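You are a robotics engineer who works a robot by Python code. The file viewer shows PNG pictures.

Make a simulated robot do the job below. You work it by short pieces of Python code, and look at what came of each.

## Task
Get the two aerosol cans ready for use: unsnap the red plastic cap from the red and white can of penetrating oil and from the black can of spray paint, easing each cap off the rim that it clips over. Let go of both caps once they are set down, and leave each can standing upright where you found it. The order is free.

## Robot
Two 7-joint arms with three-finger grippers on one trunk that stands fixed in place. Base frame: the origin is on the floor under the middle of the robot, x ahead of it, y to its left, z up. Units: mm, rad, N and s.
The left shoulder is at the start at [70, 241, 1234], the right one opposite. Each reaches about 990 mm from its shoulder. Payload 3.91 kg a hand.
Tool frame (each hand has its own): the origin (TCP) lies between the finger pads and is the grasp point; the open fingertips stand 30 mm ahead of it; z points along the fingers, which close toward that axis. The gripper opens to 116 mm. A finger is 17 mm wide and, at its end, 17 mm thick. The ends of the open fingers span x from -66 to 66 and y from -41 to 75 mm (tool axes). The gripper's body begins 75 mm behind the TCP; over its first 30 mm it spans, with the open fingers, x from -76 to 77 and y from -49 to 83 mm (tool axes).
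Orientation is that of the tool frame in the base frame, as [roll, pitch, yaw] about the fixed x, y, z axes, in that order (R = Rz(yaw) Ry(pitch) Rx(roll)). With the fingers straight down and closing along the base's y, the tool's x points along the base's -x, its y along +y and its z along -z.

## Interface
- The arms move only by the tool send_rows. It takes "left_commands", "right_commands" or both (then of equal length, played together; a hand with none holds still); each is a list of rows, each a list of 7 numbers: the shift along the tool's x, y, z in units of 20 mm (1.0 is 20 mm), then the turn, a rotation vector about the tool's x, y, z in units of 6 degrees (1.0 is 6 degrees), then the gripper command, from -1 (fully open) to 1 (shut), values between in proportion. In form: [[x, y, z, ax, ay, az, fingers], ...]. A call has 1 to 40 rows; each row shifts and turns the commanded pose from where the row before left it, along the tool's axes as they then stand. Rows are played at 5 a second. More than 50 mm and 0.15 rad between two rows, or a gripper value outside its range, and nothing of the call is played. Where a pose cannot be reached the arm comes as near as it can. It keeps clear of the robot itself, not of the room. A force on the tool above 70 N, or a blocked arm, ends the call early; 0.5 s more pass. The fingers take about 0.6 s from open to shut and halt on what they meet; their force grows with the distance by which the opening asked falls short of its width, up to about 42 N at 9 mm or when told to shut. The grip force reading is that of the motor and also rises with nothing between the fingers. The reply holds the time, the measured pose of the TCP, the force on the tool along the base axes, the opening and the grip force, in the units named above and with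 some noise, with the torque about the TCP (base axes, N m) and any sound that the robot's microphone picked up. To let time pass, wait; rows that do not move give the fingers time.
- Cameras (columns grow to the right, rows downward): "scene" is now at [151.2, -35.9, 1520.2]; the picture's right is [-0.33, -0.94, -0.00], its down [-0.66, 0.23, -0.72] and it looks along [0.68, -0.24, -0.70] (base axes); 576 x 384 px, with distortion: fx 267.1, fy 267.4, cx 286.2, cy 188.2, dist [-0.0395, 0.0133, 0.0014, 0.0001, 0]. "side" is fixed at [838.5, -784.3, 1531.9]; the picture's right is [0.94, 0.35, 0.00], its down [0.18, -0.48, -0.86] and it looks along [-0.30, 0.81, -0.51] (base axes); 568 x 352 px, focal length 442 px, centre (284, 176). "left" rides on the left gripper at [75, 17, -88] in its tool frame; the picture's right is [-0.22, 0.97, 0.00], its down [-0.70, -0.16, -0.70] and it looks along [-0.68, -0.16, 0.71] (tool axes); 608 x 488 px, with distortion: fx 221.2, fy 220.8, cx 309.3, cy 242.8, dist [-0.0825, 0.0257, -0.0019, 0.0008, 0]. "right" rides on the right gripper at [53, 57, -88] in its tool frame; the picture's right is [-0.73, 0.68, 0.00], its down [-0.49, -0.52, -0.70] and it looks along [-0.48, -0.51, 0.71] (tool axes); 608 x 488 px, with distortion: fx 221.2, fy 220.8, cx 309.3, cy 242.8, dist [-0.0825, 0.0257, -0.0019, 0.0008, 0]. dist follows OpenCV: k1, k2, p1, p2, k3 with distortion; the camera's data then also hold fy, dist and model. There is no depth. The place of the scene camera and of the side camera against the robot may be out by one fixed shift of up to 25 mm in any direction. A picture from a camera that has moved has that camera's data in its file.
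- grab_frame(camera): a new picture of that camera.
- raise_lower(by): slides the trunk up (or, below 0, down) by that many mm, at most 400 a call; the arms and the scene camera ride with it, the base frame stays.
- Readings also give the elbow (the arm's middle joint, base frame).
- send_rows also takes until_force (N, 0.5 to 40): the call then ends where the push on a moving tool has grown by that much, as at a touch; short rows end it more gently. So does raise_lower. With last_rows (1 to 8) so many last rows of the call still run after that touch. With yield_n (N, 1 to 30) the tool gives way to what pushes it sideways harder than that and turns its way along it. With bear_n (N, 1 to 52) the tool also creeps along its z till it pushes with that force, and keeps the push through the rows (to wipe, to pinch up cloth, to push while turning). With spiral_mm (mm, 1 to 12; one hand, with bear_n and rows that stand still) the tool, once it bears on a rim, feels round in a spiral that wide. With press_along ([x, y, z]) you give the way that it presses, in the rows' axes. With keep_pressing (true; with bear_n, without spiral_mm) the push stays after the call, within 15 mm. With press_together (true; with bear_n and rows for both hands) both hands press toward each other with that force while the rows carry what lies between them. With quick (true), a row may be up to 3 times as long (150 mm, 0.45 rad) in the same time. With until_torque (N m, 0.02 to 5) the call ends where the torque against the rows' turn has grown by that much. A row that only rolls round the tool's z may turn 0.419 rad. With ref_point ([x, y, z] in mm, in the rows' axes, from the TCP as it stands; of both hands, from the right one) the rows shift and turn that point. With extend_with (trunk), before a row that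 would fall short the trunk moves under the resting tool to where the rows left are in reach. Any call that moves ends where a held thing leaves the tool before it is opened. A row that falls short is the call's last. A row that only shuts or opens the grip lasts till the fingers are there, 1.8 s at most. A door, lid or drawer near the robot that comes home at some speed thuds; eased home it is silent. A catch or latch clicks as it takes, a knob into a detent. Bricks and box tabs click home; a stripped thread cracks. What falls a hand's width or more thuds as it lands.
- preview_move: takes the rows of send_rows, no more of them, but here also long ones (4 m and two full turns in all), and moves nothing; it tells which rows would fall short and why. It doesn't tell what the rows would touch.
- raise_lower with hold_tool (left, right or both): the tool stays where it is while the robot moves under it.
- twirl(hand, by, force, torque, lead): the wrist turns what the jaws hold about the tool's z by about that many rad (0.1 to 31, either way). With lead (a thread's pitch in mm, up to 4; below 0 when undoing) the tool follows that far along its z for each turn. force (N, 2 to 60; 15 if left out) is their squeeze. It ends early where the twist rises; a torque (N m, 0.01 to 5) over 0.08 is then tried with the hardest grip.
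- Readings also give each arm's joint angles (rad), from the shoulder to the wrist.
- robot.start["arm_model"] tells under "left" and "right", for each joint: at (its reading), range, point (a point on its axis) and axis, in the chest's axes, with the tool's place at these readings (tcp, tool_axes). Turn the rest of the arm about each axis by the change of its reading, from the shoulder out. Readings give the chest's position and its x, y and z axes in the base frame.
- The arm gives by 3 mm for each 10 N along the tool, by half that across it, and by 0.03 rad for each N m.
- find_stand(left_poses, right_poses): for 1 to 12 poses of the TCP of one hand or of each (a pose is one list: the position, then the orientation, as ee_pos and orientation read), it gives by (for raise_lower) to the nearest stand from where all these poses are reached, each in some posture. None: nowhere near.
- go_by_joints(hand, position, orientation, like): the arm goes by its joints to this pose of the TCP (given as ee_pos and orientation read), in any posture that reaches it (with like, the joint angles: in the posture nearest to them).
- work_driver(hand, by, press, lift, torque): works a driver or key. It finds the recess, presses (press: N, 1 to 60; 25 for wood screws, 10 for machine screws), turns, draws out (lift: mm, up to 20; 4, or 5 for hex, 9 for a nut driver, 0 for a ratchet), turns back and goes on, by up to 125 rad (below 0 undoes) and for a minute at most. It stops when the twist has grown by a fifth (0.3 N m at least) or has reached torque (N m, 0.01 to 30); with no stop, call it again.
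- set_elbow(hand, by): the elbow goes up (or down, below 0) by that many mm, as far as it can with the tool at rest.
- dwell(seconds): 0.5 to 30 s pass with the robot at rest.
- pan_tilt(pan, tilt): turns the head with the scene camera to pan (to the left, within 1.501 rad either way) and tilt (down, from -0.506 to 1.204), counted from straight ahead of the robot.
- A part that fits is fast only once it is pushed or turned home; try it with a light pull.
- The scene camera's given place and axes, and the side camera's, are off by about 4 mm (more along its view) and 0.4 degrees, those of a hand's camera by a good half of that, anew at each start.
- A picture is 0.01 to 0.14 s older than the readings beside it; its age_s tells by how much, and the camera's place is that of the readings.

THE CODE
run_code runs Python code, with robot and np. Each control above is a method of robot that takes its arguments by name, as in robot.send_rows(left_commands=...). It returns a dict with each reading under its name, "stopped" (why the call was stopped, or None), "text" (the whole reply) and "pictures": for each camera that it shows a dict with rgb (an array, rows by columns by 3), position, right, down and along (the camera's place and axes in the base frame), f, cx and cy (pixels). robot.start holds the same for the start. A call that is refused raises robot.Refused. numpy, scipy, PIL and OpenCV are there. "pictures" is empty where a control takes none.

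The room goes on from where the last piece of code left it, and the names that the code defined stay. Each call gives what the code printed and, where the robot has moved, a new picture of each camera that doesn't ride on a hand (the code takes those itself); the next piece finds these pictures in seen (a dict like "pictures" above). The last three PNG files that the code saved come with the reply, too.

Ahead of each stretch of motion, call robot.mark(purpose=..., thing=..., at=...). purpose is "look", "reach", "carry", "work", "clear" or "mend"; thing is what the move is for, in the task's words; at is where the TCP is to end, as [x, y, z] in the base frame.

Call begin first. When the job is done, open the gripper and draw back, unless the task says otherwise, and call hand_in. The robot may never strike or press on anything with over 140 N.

Request:
begin()

```text
The code runs in /workdir/runs/start0.
time: 0.0
left_ee_pos: [588.4, 76.6, 1332.0]
left_orientation: [3.138, -0.001, 3.141]
left_wrist_force: [-0.7, 0.5, 1.3]
left_moment: [0.0, 0.0, 0.03]
left_gripper_width: 115.8
left_grip_force: 0.0
left_joint angles: [2.775, 0.058, 0.483, 1.379, 0.325, -1.756, 1.007]
left_elbow: [227.9, 246.2, 1572.3]
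right_ee_pos: [570.2, -426.0, 1316.1]
right_orientation: [3.139, 0.0, 3.141]
right_wrist_force: [1.0, 0.0, 1.1]
right_moment: [0.01, -0.02, -0.03]
right_gripper_width: 116.0
right_grip_force: 0.0
right_joint angles: [2.519, 0.997, 1.011, 1.454, 1.086, 2.424, 2.604]
right_elbow: [213.3, -538.5, 1405.9]
trunk travel left (down, up): [-771.0, 69.0]
chest position: [4.2, -1.4, 1234.4]
chest axes: [[1.0, 0.0, -0.0037], [0.0, 1.0, 0.0016], [0.0037, -0.0016, 1.0]]
head pan, tilt: [-0.337, 0.764]
at 0 s; pictures: scene, side
```

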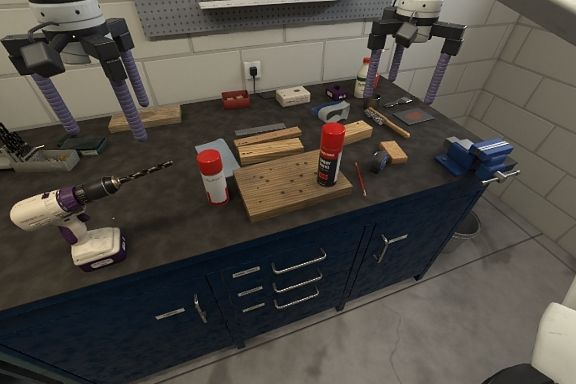

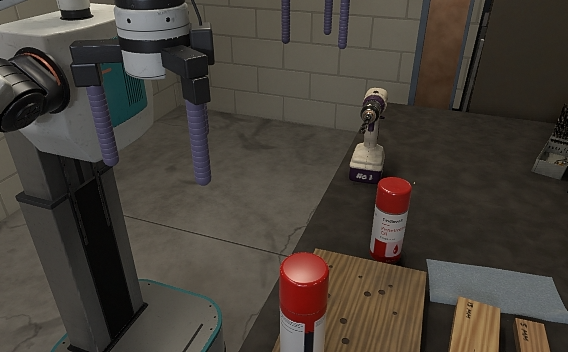

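```python
import numpy as np, cv2
from PIL import Image
s=robot.start
print(s.keys())
for k,v in s.items():
    if k not in('pictures','text'): print(k,v)
P={}
for c in ['scene','side','left','right']:
    r=robot.grab_frame(camera=c)
    p=r['pictures'][c]; P[c]=p
    print(c,{k:v for k,v in p.items() if k!='rgb'})
def save(p,name,scale=2,crop=None):
    im=Image.fromarray(np.asarray(p['rgb']).astype(np.uint8))
    if crop: im=im.crop(crop)
    im=im.resize((int(im.width*scale),int(im.height*scale)),Image.LANCZOS); im.save(name)
save(P['left'],'l.png');save(P['right'],'r.png');save(P['scene'],'s.png',3)
```

```text
dict_keys(['stopped', 'text', 'time', 'left_ee_pos', 'left_orientation', 'left_wrist_force', 'left_moment', 'left_gripper_width', 'left_grip_force', 'left_joint angles', 'left_elbow', 'right_ee_pos', 'right_orientation', 'right_wrist_force', 'right_moment', 'right_gripper_width', 'right_grip_force', 'right_joint angles', 'right_elbow', 'trunk travel left (down, up)', 'chest position', 'chest axes', 'head pan, tilt', 'pictures', 'arm_model'])
stopped None
time 0.0
left_ee_pos [588.4, 76.6, 1332.0]
left_orientation [3.138, -0.001, 3.141]
left_wrist_force [-0.7, 0.5, 1.3]
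left_moment [0.0, 0.0, 0.03]
left_gripper_width 115.8
left_grip_force 0.0
left_joint angles [2.775, 0.058, 0.483, 1.379, 0.325, -1.756, 1.007]
left_elbow [227.9, 246.2, 1572.3]
right_ee_pos [570.2, -426.0, 1316.1]
right_orientation [3.139, 0.0, 3.141]
right_wrist_force [1.0, 0.0, 1.1]
right_moment [0.01, -0.02, -0.03]
right_gripper_width 116.0
right_grip_force 0.0
right_joint angles [2.519, 0.997, 1.011, 1.454, 1.086, 2.424, 2.604]
right_elbow [213.3, -538.5, 1405.9]
trunk travel left (down, up) [-771.0, 69.0]
chest position [4.2, -1.4, 1234.4]
chest axes [[1.0, 0.0, -0.0037], [0.0, 1.0, 0.0016], [0.0037, -0.0016, 1.0]]
head pan, tilt [-0.337, 0.764]
arm_model {'left': {'at': [2.77525, 0.05847, 0.48398, 1.37933, 0.32393, -1.7565, 1.00671], 'range': [[-1.15192, 2.96706], [-0.40143, 2.56563], [-2.56563, 2.56563], [0.03491, 2.51327], [-2.86234, 2.86234], [-2.86234, 2.86234], [-3.00197, 3.00197]], 'point': [[65.4, 167.0, 0.4], [65.4, 242.9, 0.2], [104.8, 249.6, 103.9], [223.8, 249.9, 336.3], [340.8, 199.2, 354.8], [576.6, 81.2, 327.0], [577.0, 81.1, 272.0]], 'axis': [[0.0, -1.0, 0.0016], [-0.935, 0.0006, 0.3547], [-0.3541, -0.0598, -0.9333], [0.4168, 0.8833, -0.2148], [-0.8893, 0.4451, 0.1049], [-0.7351, -0.4619, 0.4964], [-0.0065, 0.0021, 1.0]], 'slides': [False, False, False, False, False, False, False], 'tcp': [578.1, 80.7, 102.0], 'tool_axes': [[-1.0, 0.0, -0.0065], [0.0001, 1.0, -0.0021], [0.0065, -0.0021, -1.0]]}, 'right': {'at': [2.51868, 0.99571, 1.01072, 1.45456, 1.08629, 2.42409, 2.60351], 'range': [[-1.15192, 2.96706], [-0.40143, 2.56563], [-2.56563, 2.56563], [0.03491, 2.51327], [-2.86234, 2.86234], [-2.86234, 2.86234], [-3.00197, 3.00197]], 'point': [[65.4, -163.1, 0.9], [65.4, -239.1, 1.0], [100.5, -332.2, 50.3], [209.8, -534.4, 174.2], [326.1, -518.2, 227.4],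 [558.3, -422.6, 312.2], [558.7, -422.7, 257.2]], 'axis': [[0.0, -1.0, 0.0016], [0.8144, -0.0009, -0.5803], [0.3156, -0.8385, 0.4442], [-0.4313, 0.2902, 0.8542], [0.8761, 0.3608, 0.3198], [0.4471, 0.7425, -0.4987], [0.0065, -0.0019, -1.0]], 'slides': [False, False, False, False, False, False, False], 'tcp': [559.8, -423.0, 87.2], 'tool_axes': [[-1.0, 0.0, -0.0065], [0.0001, 1.0, -0.0019], [0.0065, -0.0019, -1.0]]}}
scene {'position': array([ 151.2,  -35.9, 1520.2]), 'right': array([-3.311e-01, -9.436e-01, -3.000e-04]), 'down': array([-0.6562,  0.2305, -0.7185]), 'along': array([ 0.6781, -0.2377, -0.6955]), 'f': 267.1, 'cx': 286.2, 'cy': 188.2, 'fy': 267.4, 'dist': array([-0.0395,  0.0133,  0.0014,  0.0001,  0.    ]), 'model': 'radial', 'age_s': 0.036}
side {'position': array([ 838.5, -784.3, 1531.9]), 'right': array([0.9373, 0.3485, 0.    ]), 'down': array([ 0.1783, -0.4796, -0.8592]), 'along': array([-0.2994,  0.8053, -0.5117]), 'f': 442.2, 'cx': 284.0, 'cy': 176.0, 'age_s': 0.046}
left {'position': array([ 512.6,   95.5, 1419.6]), 'right': array([2.228e-01, 9.749e-01, 6.000e-04]), 'down': array([ 0.6973, -0.1598,  0.6986]), 'along': array([ 0.6812, -0.1552, -0.7154]), 'f': 221.2, 'cx': 309.3, 'cy': 242.8, 'fy': 220.8, 'dist': array([-0.0825,  0.0257, -0.0019,  0.0008,  0.    ]), 'model': 'radial', 'age_s': 0.025}
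right {'position': array([ 516.7, -370. , 1403.1]), 'right': array([ 7.313e-01,  6.821e-01, -3.000e-04]), 'down': array([ 0.4884, -0.5233,  0.6983]), 'along': array([ 0.4761, -0.5108, -0.7158]), 'f': 221.2, 'cx': 309.3, 'cy': 242.8, 'fy': 220.8, 'dist': array([-0.0825,  0.0257, -0.0019,  0.0008,  0.    ]), 'model': 'radial', 'age_s': 0.047}
at 0 s; pictures: l.png, r.png, s.png
```

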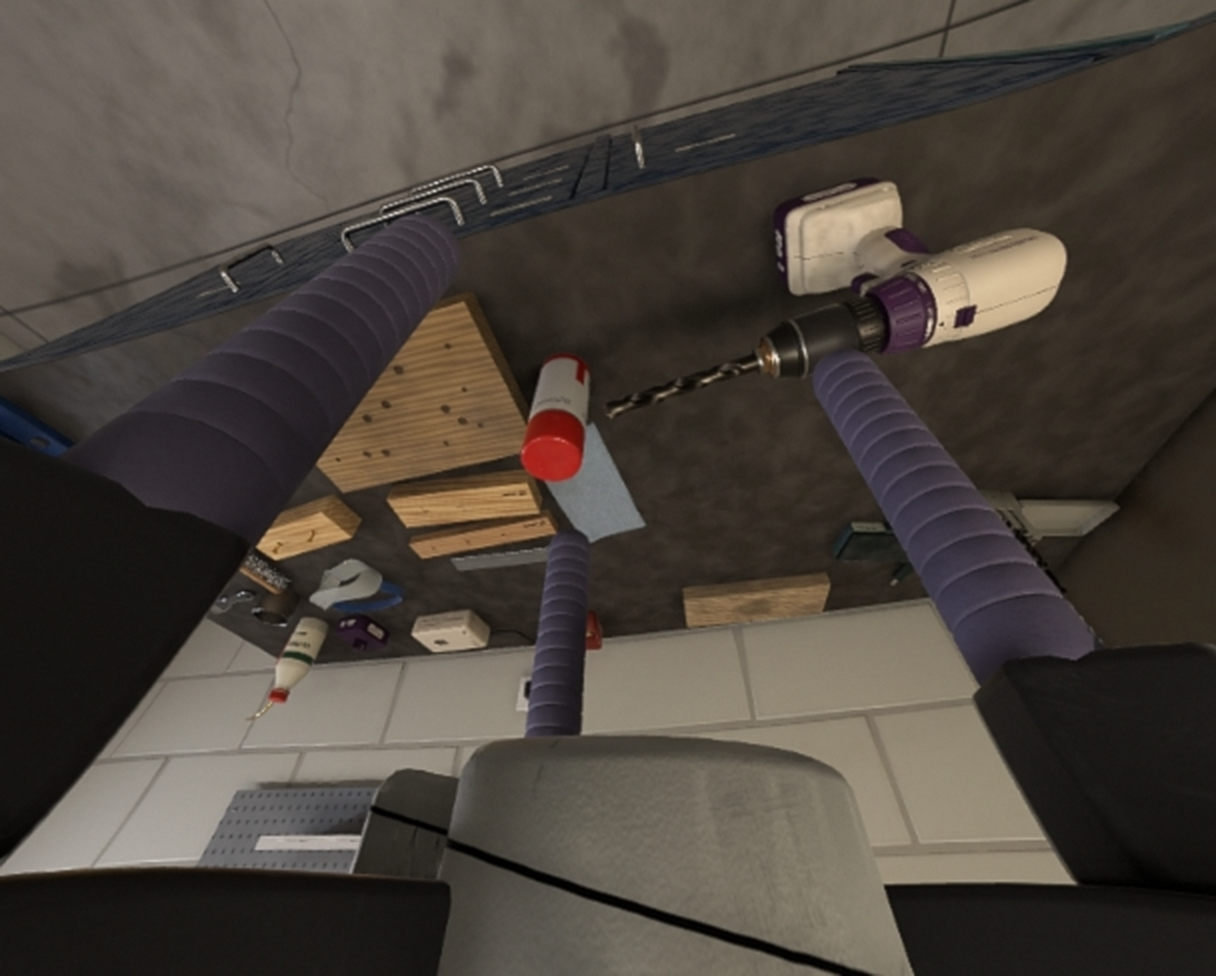

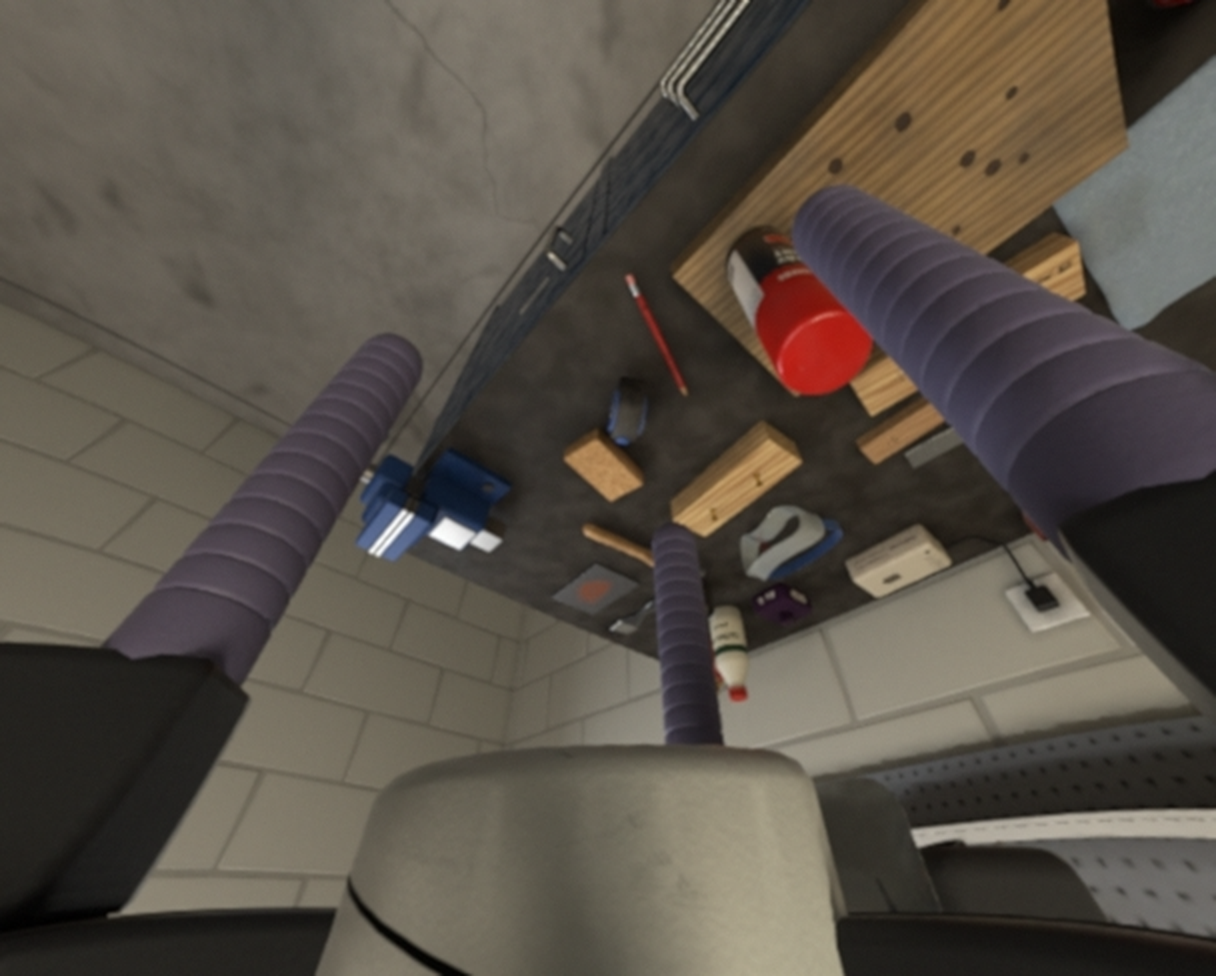

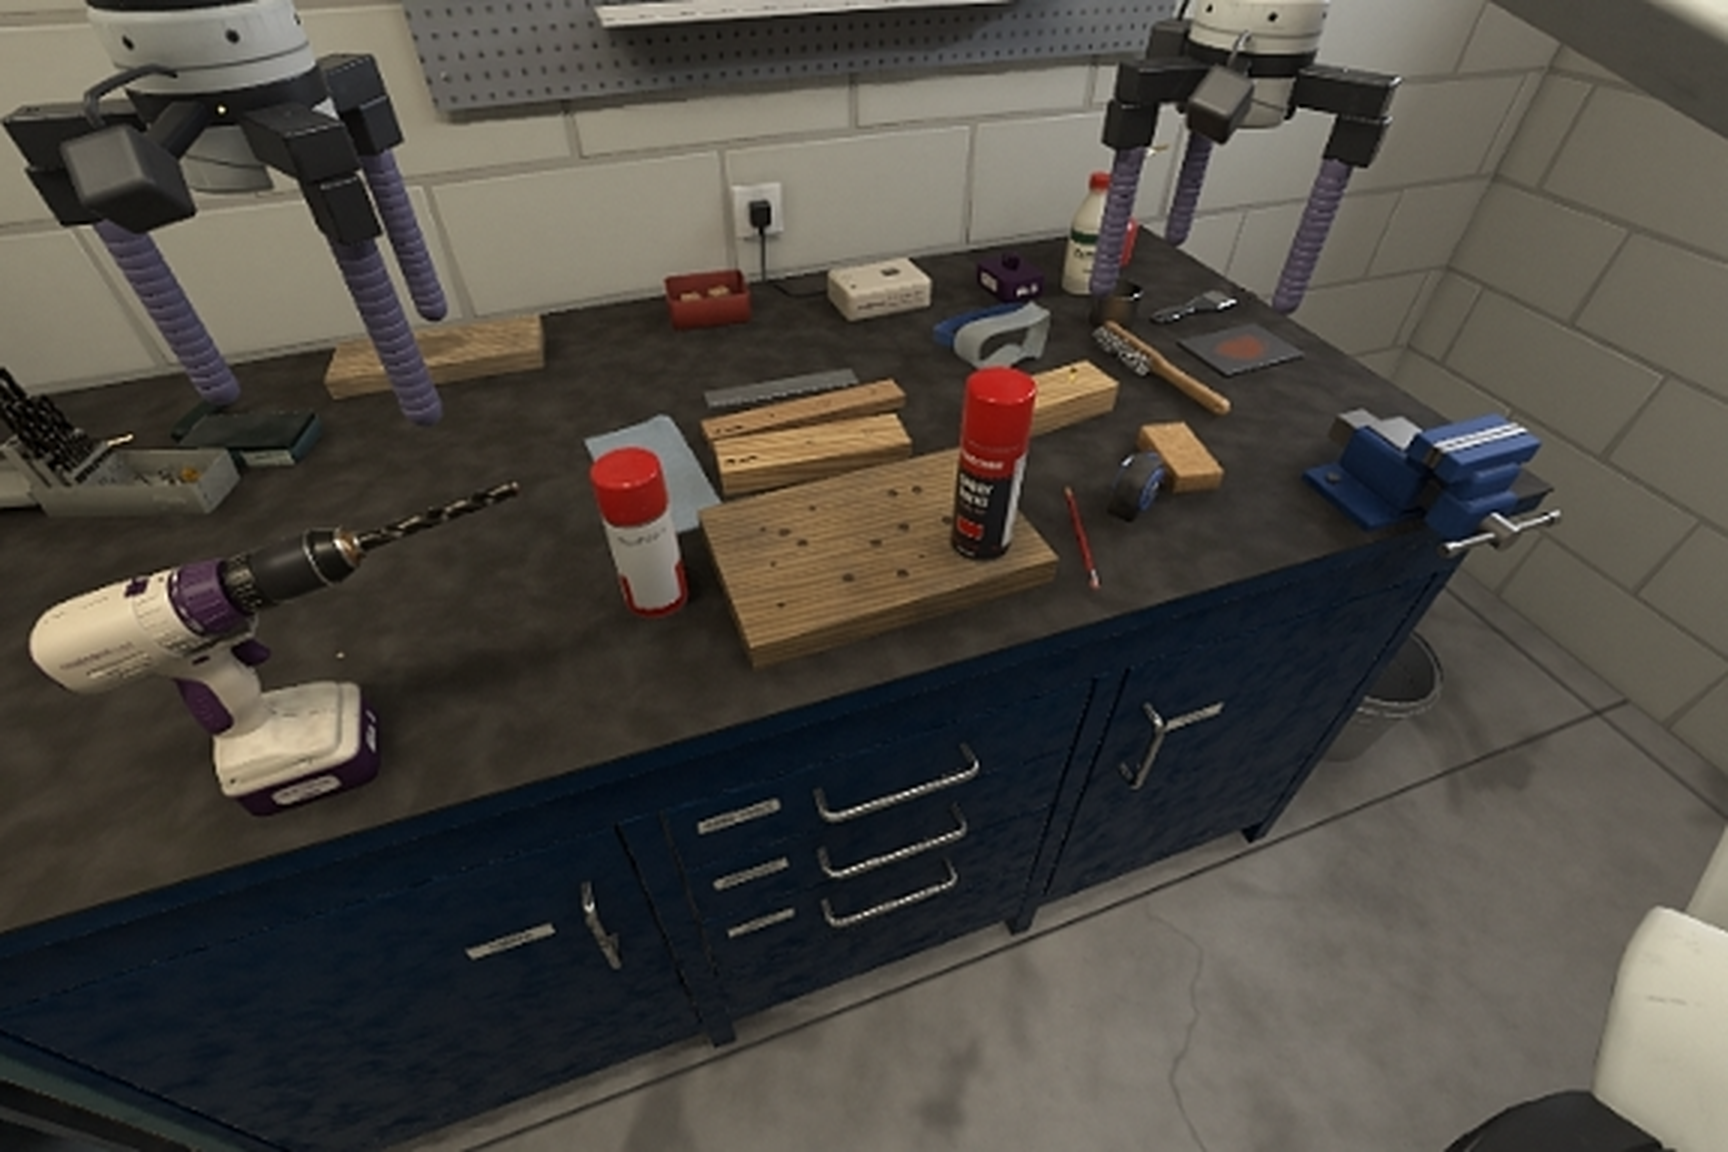

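```python
from scipy.spatial.transform import Rotation as Rot
from scipy.optimize import least_squares
def KD(p):
    K=np.array([[p['f'],0,p['cx']],[0,p.get('fy',p['f']),p['cy']],[0,0,1.]])
    return K,np.array(p.get('dist',np.zeros(5)),float)
def Rc(p):
    M=np.array([p['right'],p['down'],p['along']],float)
    u,_,vt=np.linalg.svd(M); return u@vt
def ray(p,uv):
    K,D=KD(p)
    x=cv2.undistortPointsIter(np.array([[uv]],float),K,D,None,None,(3,100,1e-9))[0,0]
    d=Rc(p).T@np.array([x[0],x[1],1]); return np.array(p['position'],float),d/np.linalg.norm(d)
def proj(p,X):
    K,D=KD(p); X=np.atleast_2d(np.array(X,float))
    Y=(X-p['position'])@Rc(p).T
    return cv2.projectPoints(Y,np.zeros(3),np.zeros(3),K,D)[0][:,0]
def tri(obs):
    A=np.zeros((3,3));b=np.zeros(3);rs=[]
    for p,uv in obs:
        o,d=ray(p,uv);M=np.eye(3)-np.outer(d,d);A+=M;b+=M@o;rs.append((o,M))
    X=np.linalg.solve(A,b)
    return X.round(1),[round(float(np.linalg.norm(M@(X-o))),1) for o,M in rs]
def onz(p,uv,z):
    o,d=ray(p,uv);return (o+d*(z-o[2])/d[2]).round(1)
def zoom(p,box,sc=8,pts=None,grid=10):
    x0,y0,x1,y1=box
    im=np.asarray(p['rgb']).astype(np.uint8)[y0:y1,x0:x1]
    im=cv2.resize(im,None,fx=sc,fy=sc,interpolation=cv2.INTER_CUBIC).copy()
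    for x in range((x0//grid+1)*grid,x1,grid):
        X=int((x-x0+.5)*sc);cv2.line(im,(X,0),(X,8),(255,255,0),1);cv2.putText(im,str(x),(X-12,20),0,0.38,(255,255,0),1)
    for y in range((y0//grid+1)*grid,y1,grid):
        Y=int((y-y0+.5)*sc);cv2.line(im,(0,Y),(8,Y),(255,255,0),1);cv2.putText(im,str(y),(10,Y+4),0,0.38,(255,255,0),1)
    if pts is not None:
        for u,v in pts:
            if abs(u)<5000 and abs(v)<5000: cv2.circle(im,(int((u-x0+.5)*sc),int((v-y0+.5)*sc)),1,(0,255,255),-1)
    return im
def hcat(ims,name):
    h=max(i.shape[0] for i in ims)
    Image.fromarray(np.hstack([np.pad(i,((0,h-i.shape[0]),(0,4),(0,0))) for i in ims])).save(name)
hcat([zoom(P['scene'],(185,140,245,220)),zoom(P['side'],(360,168,425,275)),zoom(P['left'],(250,165,310,250))],'a.png')
hcat([zoom(P['scene'],(305,115,360,200)),zoom(P['side'],(268,243,340,352)),zoom(P['right'],(355,105,445,205))],'b.png')
save(P['side'],'c.png',3)
```

```text
at 0 s; pictures: a.png, b.png, c.png
```

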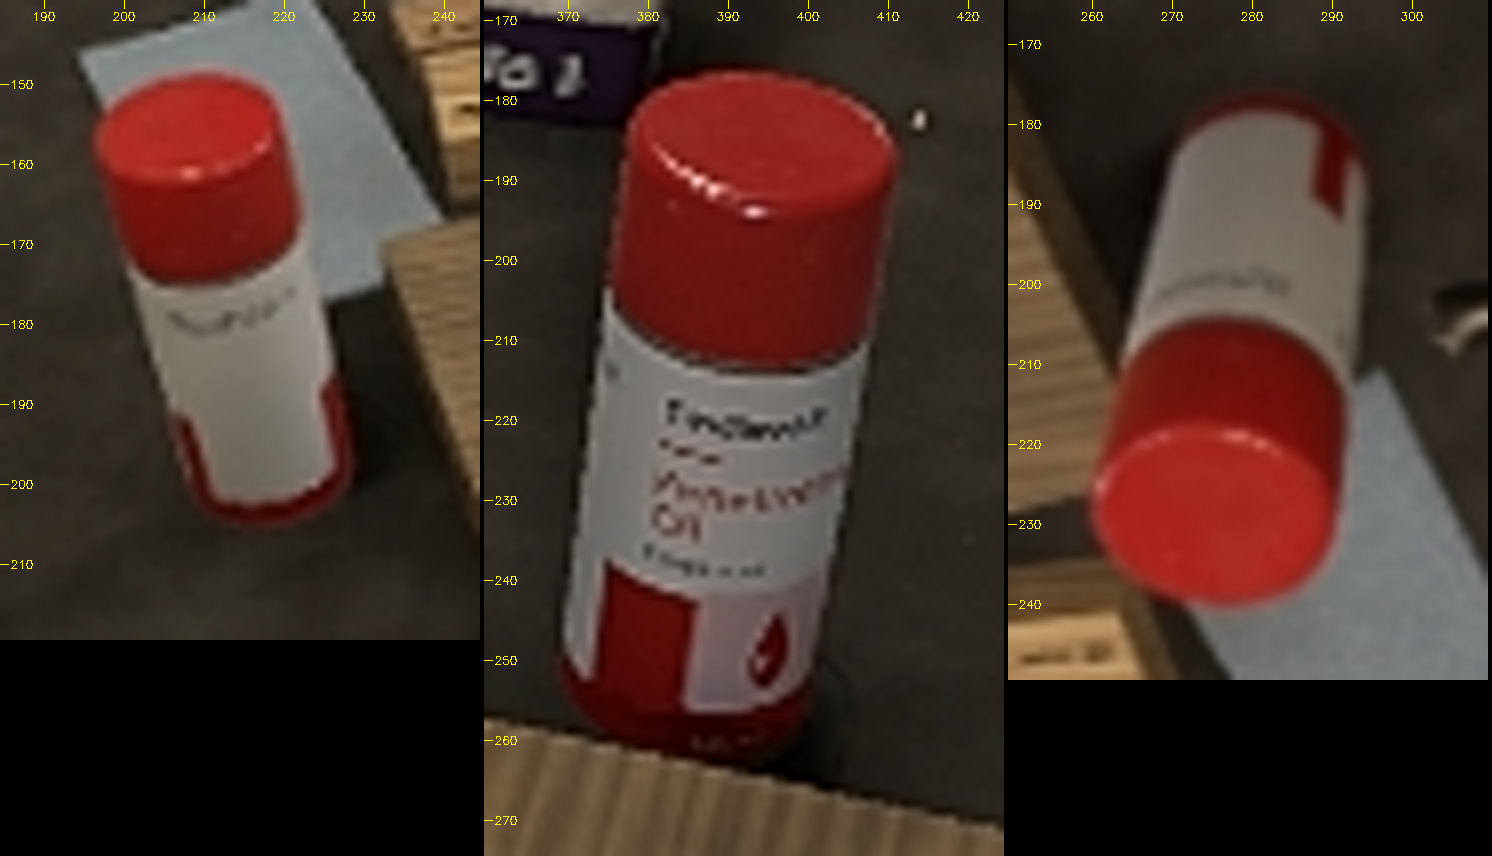

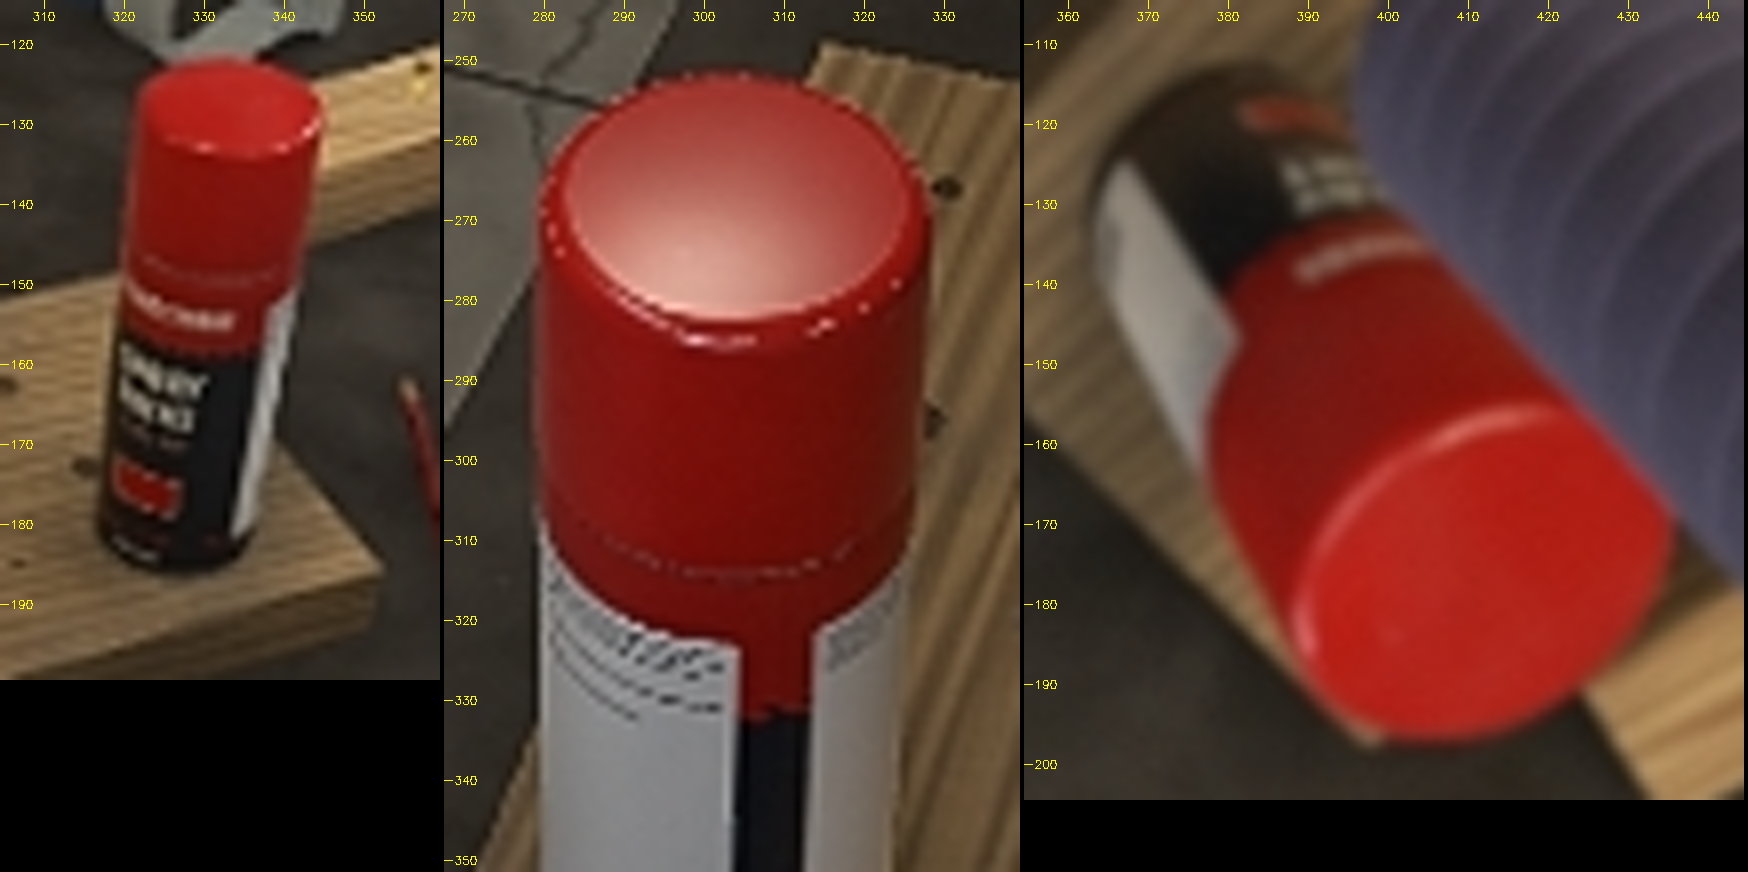

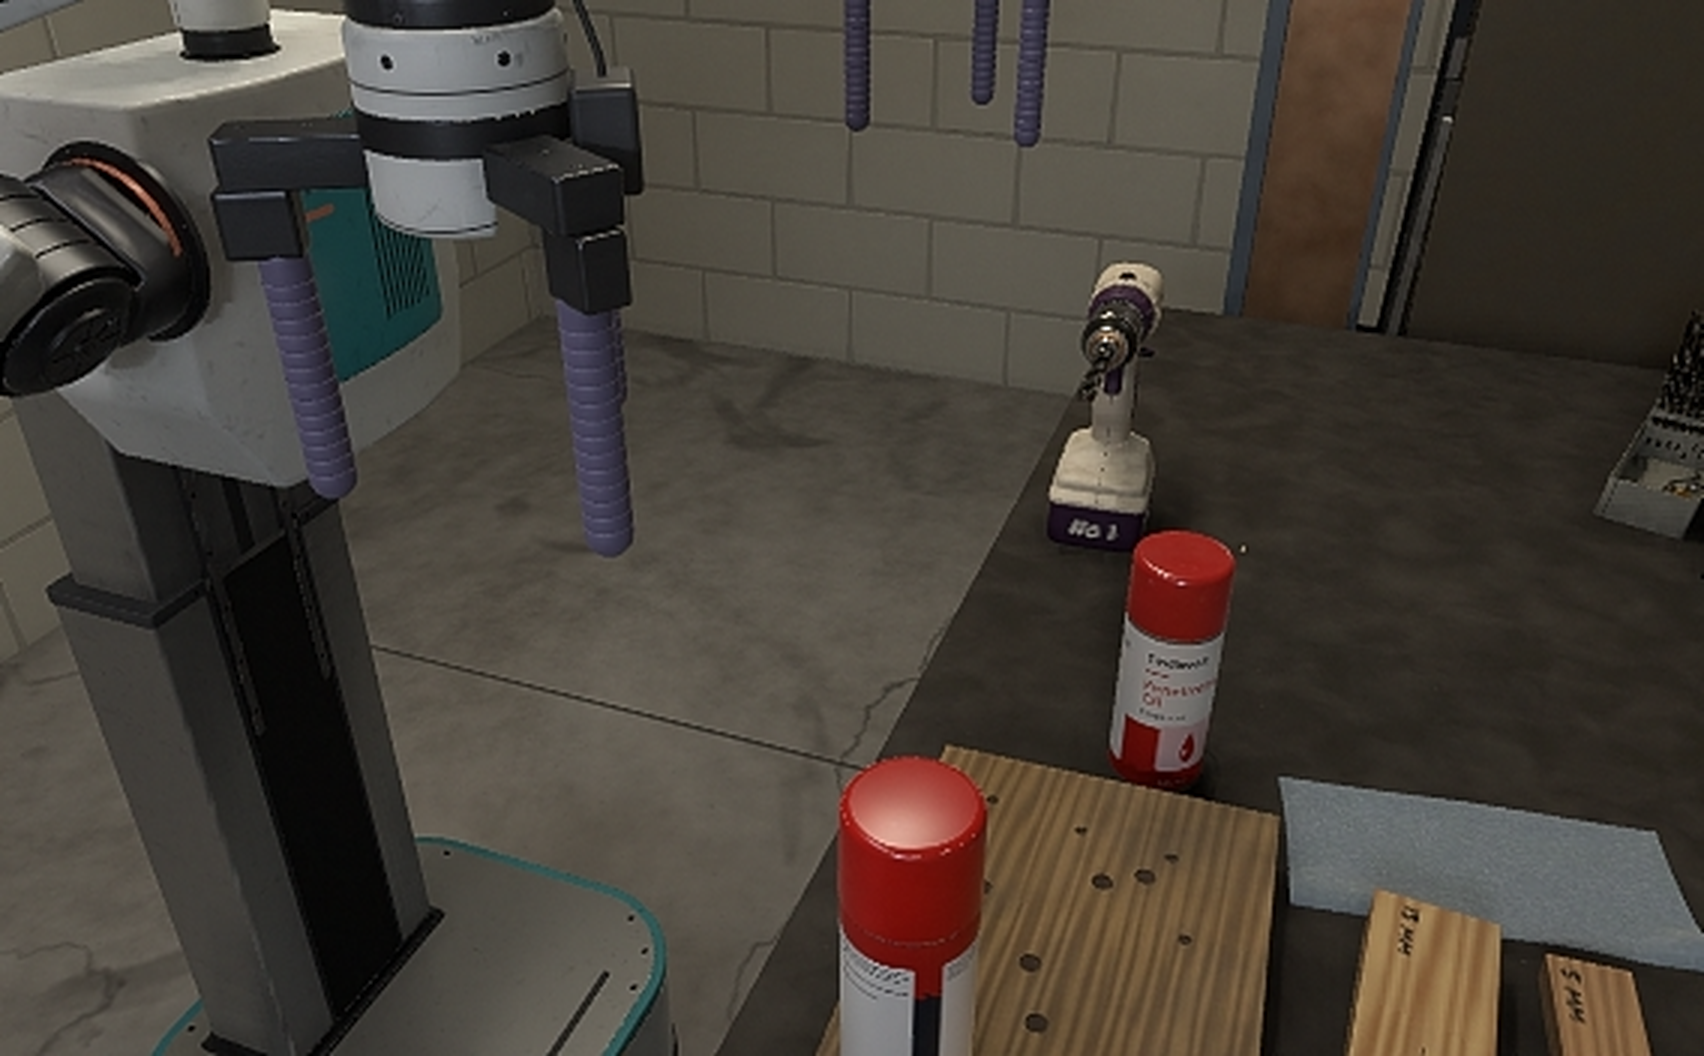

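```python
print(tri([(P['scene'],(208,155.3)),(P['side'],(394.3,185)),(P['left'],(275.3,229))]))
print(tri([(P['scene'],(333.2,127.6)),(P['side'],(304,267)),(P['right'],(412.5,176.5))]))
hcat([zoom(P['scene'],(190,130,370,230),8)],'a.png')
hcat([zoom(P['side'],(300,235,440,352),6),zoom(P['left'],(150,135,330,280),5)],'b.png')
hcat([zoom(P['right'],(300,0,608,240),5)],'c.png')
```

```text
(array([ 782.8,  -31.6, 1078.2]), [5.8, 3.4, 5.4])
(array([ 712. , -372.1, 1134.5]), [3.8, 3.3, 5.2])
at 0 s; pictures: a.png, b.png, c.png
```

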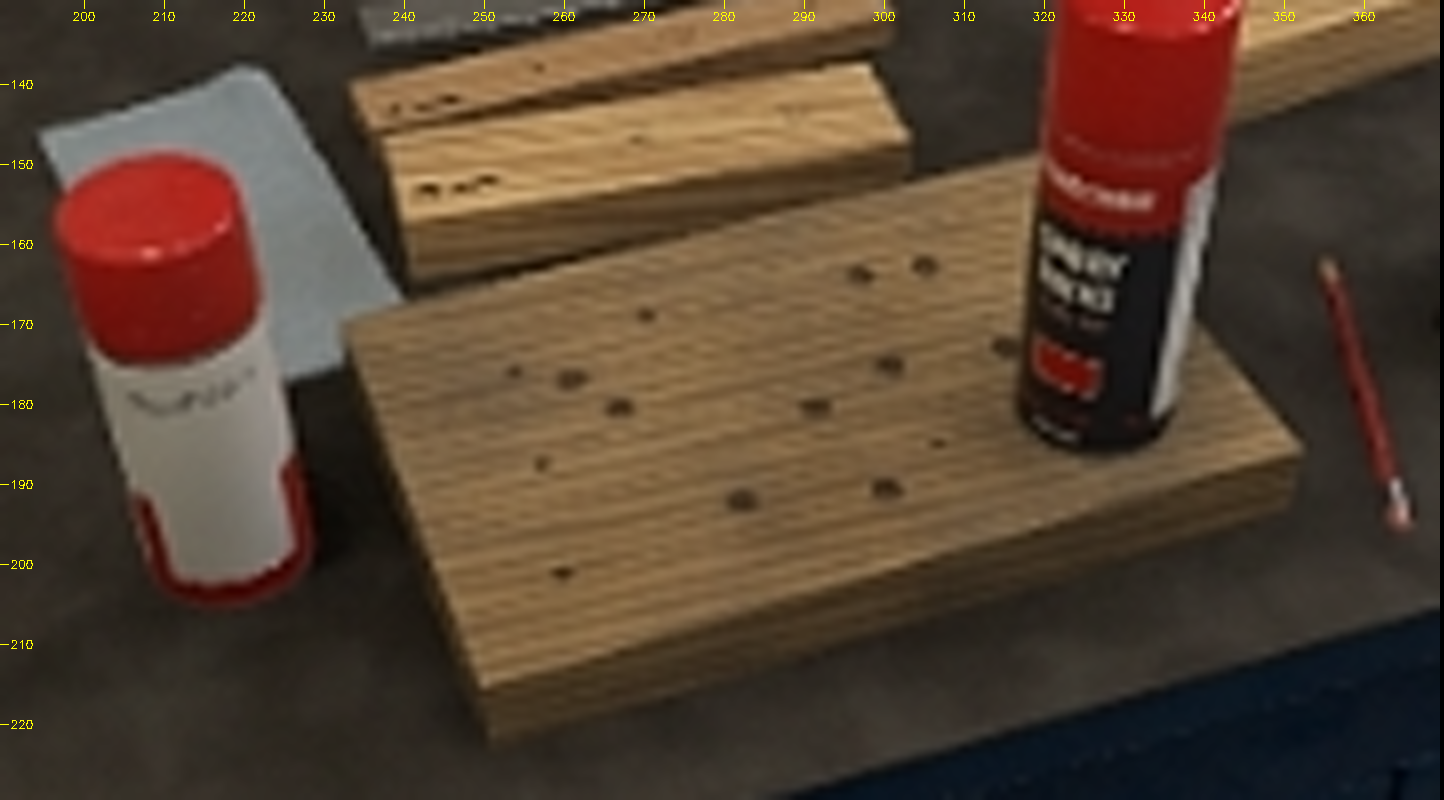

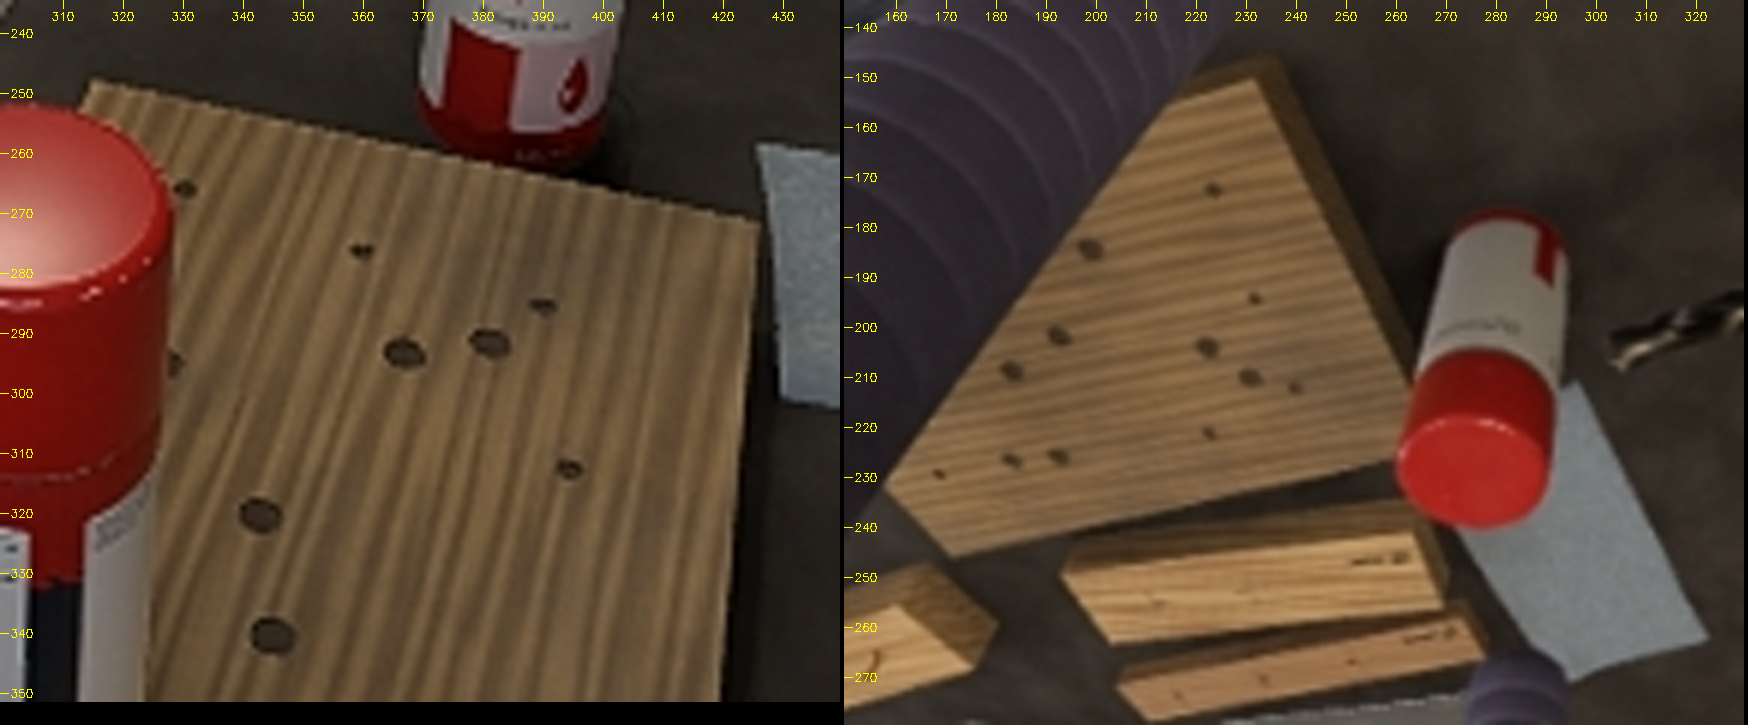

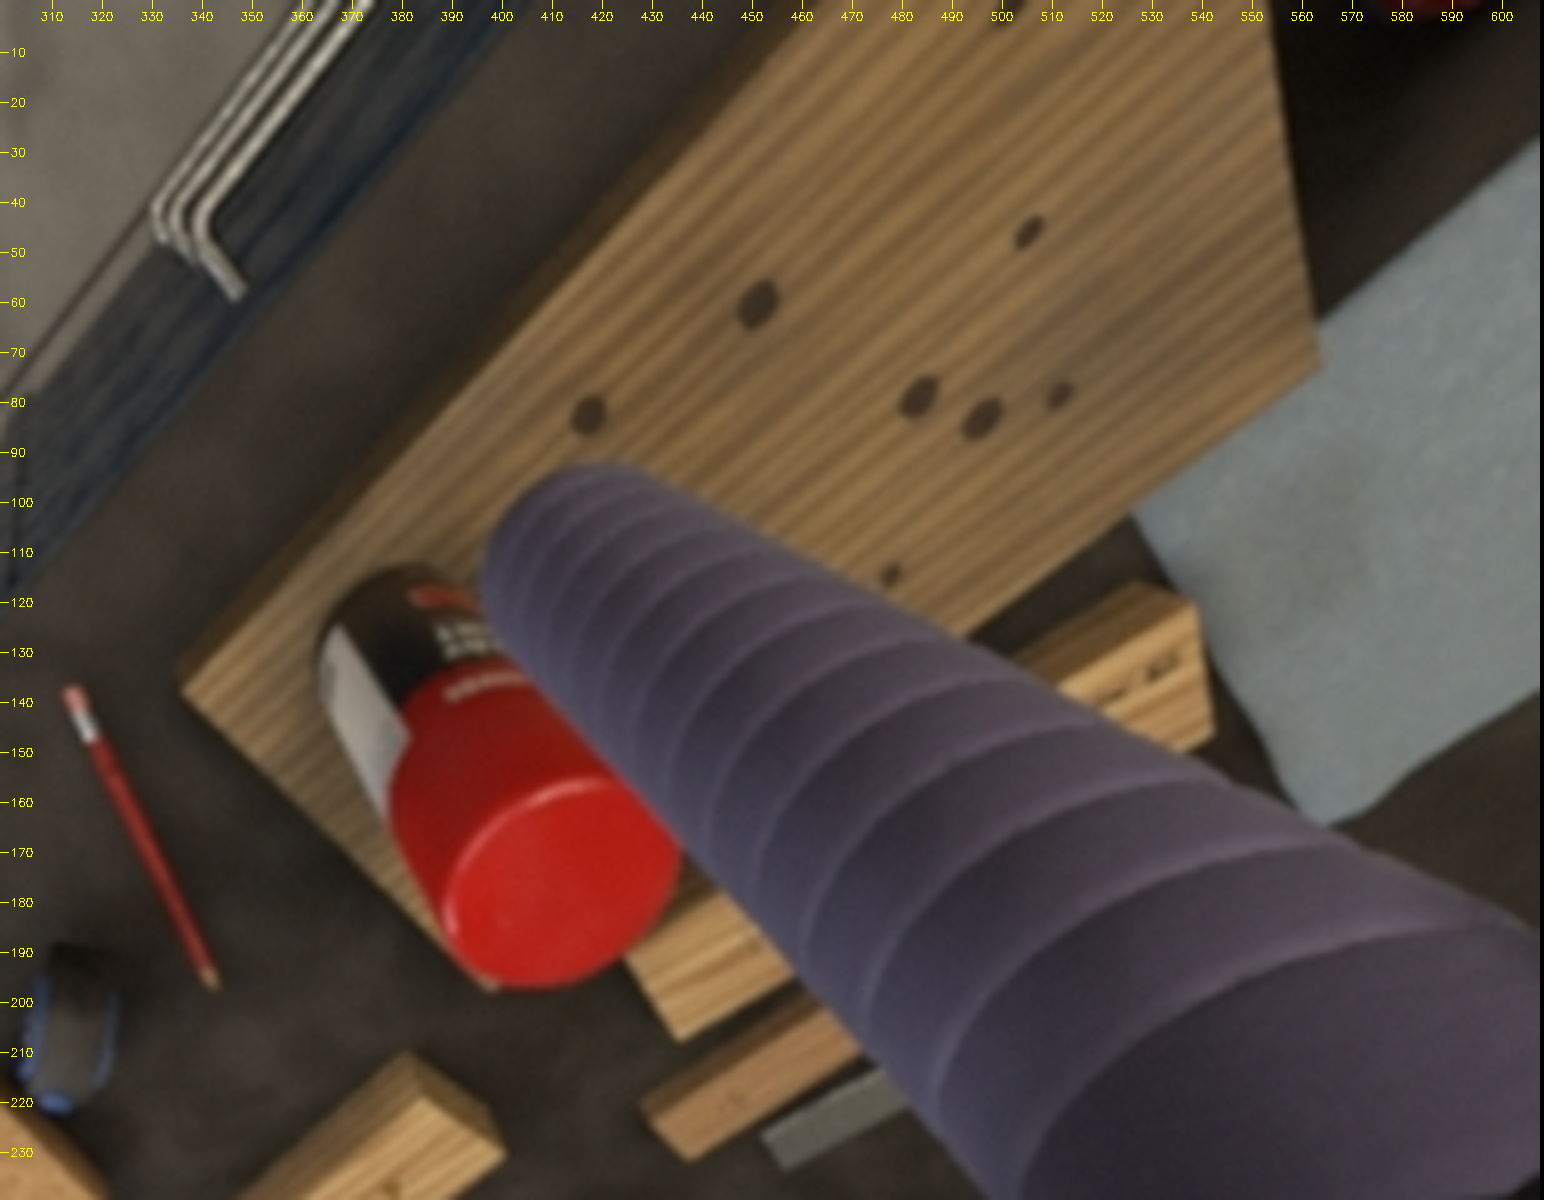

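```python
F={
'h1':dict(scene=(259.8,201.1),side=(330.2,265.9),left=(223.5,172.5)),
'h2':dict(scene=(257.2,187.4),side=(359.8,276.3),left=(231.7,194.3),right=(505.3,45.9)),
'h3':dict(scene=(266.9,180.4),side=(366.9,293.3),left=(222.2,204),right=(483.3,79)),
'h4':dict(scene=(260.9,176.9),side=(381.1,291.6),left=(230.8,209.9),right=(495.9,83.3)),
'h5':dict(scene=(253.9,175.9),side=(389.9,285.5),left=(239.8,212),right=(511.6,78.5)),
'h6':dict(scene=(270.2,168.9),side=(394.4,312.6),left=(222.6,221.1),right=(477.7,114.6)),
'h7':dict(scene=(282.1,192),left=(198.7,184.3),right=(451.1,60.5)),
'h8':dict(scene=(291.5,180.3),side=(342.9,320.3),left=(192.5,201.7)),
'h9':dict(scene=(300.6,175.1),side=(344.8,340.4),left=(183.2,208.6)),
'h10':dict(scene=(300.3,190.6),right=(417.3,82.6)),
'hcFL':dict(scene=(249.7,215.2),side=(314.8,247.6),left=(231.6,150.3)),
'hcBL':dict(scene=(232.2,170),side=(425.8,271.4),right=(564.2,73.2)),
'hcFR':dict(scene=(352.5,185.6),right=(335.6,137.8)),
'hcBR':dict(left=(171.3,246.3),right=(398,198.2)),
'oil':dict(scene=(208,155.3),side=(394.3,185),left=(275.3,229)),
'paint':dict(scene=(333.2,127.6),side=(304,266.8),right=(412.5,177)),
'pencil_tip':dict(scene=(355.3,161.5),right=(343,197.5)),
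'pencil_end':dict(scene=(364.8,195.2),right=(313.8,137.5)),
'boardFLbot':dict(scene=(250.8,222.5),left=(235,145.3)),
'cloth1':dict(side=(425.7,258.3),left=(296.3,210.6)),
'cloth2':dict(scene=(194.3,146),left=(322.3,262),side=(551.5,276.5)),
'w1':dict(scene=(240.3,157.3),left=(263.6,241.2),right=(538.5,120.5)),
'w2':dict(scene=(298.2,137.2),left=(203.3,263.3),right=(435.6,208)),
'bit':dict(scene=(172.5,162),left=(303.5,205.5),side=(362,131.5)),
}
cams=['scene','side','left','right']
def adj(p,dp,dr):
    q=dict(p);R=Rot.from_rotvec(dr).as_matrix()
    q['position']=np.array(p['position'])+dp
    for k in('right','down','along'):q[k]=R@np.array(p[k])
    return q
names=list(F)
X0=np.array([tri([(P[c],uv) for c,uv in F[n].items()])[0] for n in names])
def unpack(x):
    sh=x[:3];cp=x[3:27].reshape(4,6);X=x[28:].reshape(-1,3)
    Q={c:adj(P[c],cp[i,:3]+(sh if i<2 else 0),cp[i,3:]) for i,c in enumerate(cams)}
    return sh,cp,x[27],X,Q
def res(x):
    sh,cp,zb,X,Q=unpack(x);r=[sh/14]
    for i in range(4):
        k=1 if i<2 else .55
        r+= [cp[i,:3]/(3*k),cp[i,3:]/(0.005*k)]
    for n,Xi in zip(names,X):
        sg=.3 if n[0]=='h' and n[1]!='c' else .7
        if n=='bit': sg=2
        for c,uv in F[n].items(): r.append((proj(Q[c],Xi)[0]-uv)/sg)
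        if n[0]=='h': r.append([(Xi[2]-zb)/.3])
    return np.concatenate(r)
sol=least_squares(res,np.r_[np.zeros(27),940,X0.ravel()],x_scale='jac')
sh,cp,zb,X,Q=unpack(sol.x);np.set_printoptions(suppress=True,precision=3,linewidth=150)
print(sol.cost,sh,zb);print(cp)
sd=np.sqrt(np.diag(np.linalg.inv(sol.jac.T@sol.jac)))[28:].reshape(-1,3)
for n,x,e in zip(names,X,sd):print(n,x.round(1),e.round(1))
```

```text
8.728847216639126 [ 1.647 -5.256 -3.004] 938.6227143178154
[[-0.023 -1.994  2.174 -0.003 -0.003 -0.003]
 [ 0.099  1.753 -2.312 -0.002  0.     0.003]
 [-1.768  0.844  0.486  0.001  0.001 -0.002]
 [ 1.745 -0.771 -0.444 -0.002 -0.002 -0.001]]
h1 [ 696.9 -153.1  938.6] [1.8 1.6 2.7]
h2 [ 756.5 -161.   938.7] [1.9 1.6 2.7]
h3 [ 777.6 -199.3  938.7] [2.  1.6 2.7]
h4 [ 800.7 -185.8  938.6] [2.1 1.6 2.7]
h5 [ 813.1 -164.9  938.6] [2.1 1.6 2.7]
h6 [ 830.5 -226.7  938.6] [2.1 1.6 2.7]
h7 [ 710.6 -228.5  938.7] [1.8 1.6 2.7]
h8 [ 752.2 -273.9  938.6] [1.9 1.7 2.7]
h9 [ 765.2 -312.   938.6] [2.  1.8 2.7]
h10 [ 697.9 -284.   938.6] [1.8 1.6 2.7]
hcFL [ 653.2 -111.1  938.6] [2.  1.9 2.7]
hcBL [ 871.2 -103.5  938.6] [2.5 1.8 2.7]
hcFR [ 664.  -449.2  938.6] [2.1 2.3 2.7]
hcBR [ 884.1 -440.5  938.6] [3.  2.6 2.7]
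oil [ 784.7  -38.1 1074.9] [2.3 1.9 2.6]
paint [ 713.8 -379.1 1135.4] [1.9 1.8 2.2]
pencil_tip [ 797.8 -542.8  912.1] [5.9 4.6 8.3]
pencil_end [ 639.2 -486.6  906.4] [2.8 3.  6.1]
boardFLbot [ 654.7 -112.2  904.3] [2.9 2.4 5.5]
cloth1 [868.8 -23.1 903.6] [2.7 2.4 3.6]
cloth2 [1107.6    7.8  904.5] [3.7 2.6 3.7]
w1 [ 933.5 -144.1  934.9] [3.5 1.9 3.7]
w2 [ 986.3 -388.   934.6] [4.7 2.6 4.5]
bit [ 699.1   43.8 1137.5] [3.5 2.9 4.1]
at 0 s; pictures: none, as the robot has not moved
```

```python
def circ(c,r,z,n=60):
    t=np.linspace(0,2*np.pi,n,endpoint=False);return np.c_[c[0]+r*np.cos(t),c[1]+r*np.sin(t),np.full(n,z)]
oil=np.array([784.7,-38.1]);pnt=np.array([713.8,-379.1])
po=np.vstack([circ(oil,32.5,z) for z in(1072,1023,904)]);pp=np.vstack([circ(pnt,32.5,z) for z in(1132,1078,939)])
hcat([zoom(Q[c],b,pts=proj(Q[c],po)) for c,b in[('scene',(185,140,245,220)),('side',(360,168,425,275)),('left',(250,165,310,250))]],'a.png')
hcat([zoom(Q[c],b,pts=proj(Q[c],pp)) for c,b in[('scene',(305,115,360,200)),('side',(268,243,340,352)),('right',(355,105,445,205))]],'b.png')
for n,uv in dict(edge1=(100,284),edge2=(300,227.5),edge3=(450,181),batFL=(84,271),batFR=(125,258),tape=(375,172),cork=(398,163),viseL=(435,158),viseF=(457,177)).items(): print(n,onz(Q['scene'],uv,904))
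print('drill rear',tri([(Q['scene'],(12,213)),(Q['left'],(531,130))]))
print('chuck',tri([(Q['scene'],(117,181)),(Q['left'],(381,179)),(Q['side'],(368,116))]))
print('bat top',onz(Q['left'],(397,145),970),onz(Q['left'],(447,92),970))
print('vise handle',onz(Q['scene'],(482,183),940),onz(Q['scene'],(518,172),940))
```

```text
edge1 [589.6 286.1 904. ]
edge2 [ 589.3 -241.1  904. ]
edge3 [ 602.3 -807.7  904. ]
batFL [641.7 330.3 904. ]
batFR [648.  232.5 904. ]
tape [ 730.3 -585.2  904. ]
cork [ 746.4 -696.1  904. ]
viseL [ 725.4 -851.6  904. ]
viseF [ 610.6 -847.7  904. ]
drill rear (array([ 658.6,  360.7, 1122.5]), [0.2, 0.2])
chuck (array([ 688.8,  165.7, 1122.9]), [1.5, 1.0, 0.6])
bat top [709.4 233.  970. ] [631.8 318.  970. ]
vise handle [ 533.1 -857.   940. ] [  533.8 -1024.9   940. ]
at 0 s; pictures: a.png, b.png
```

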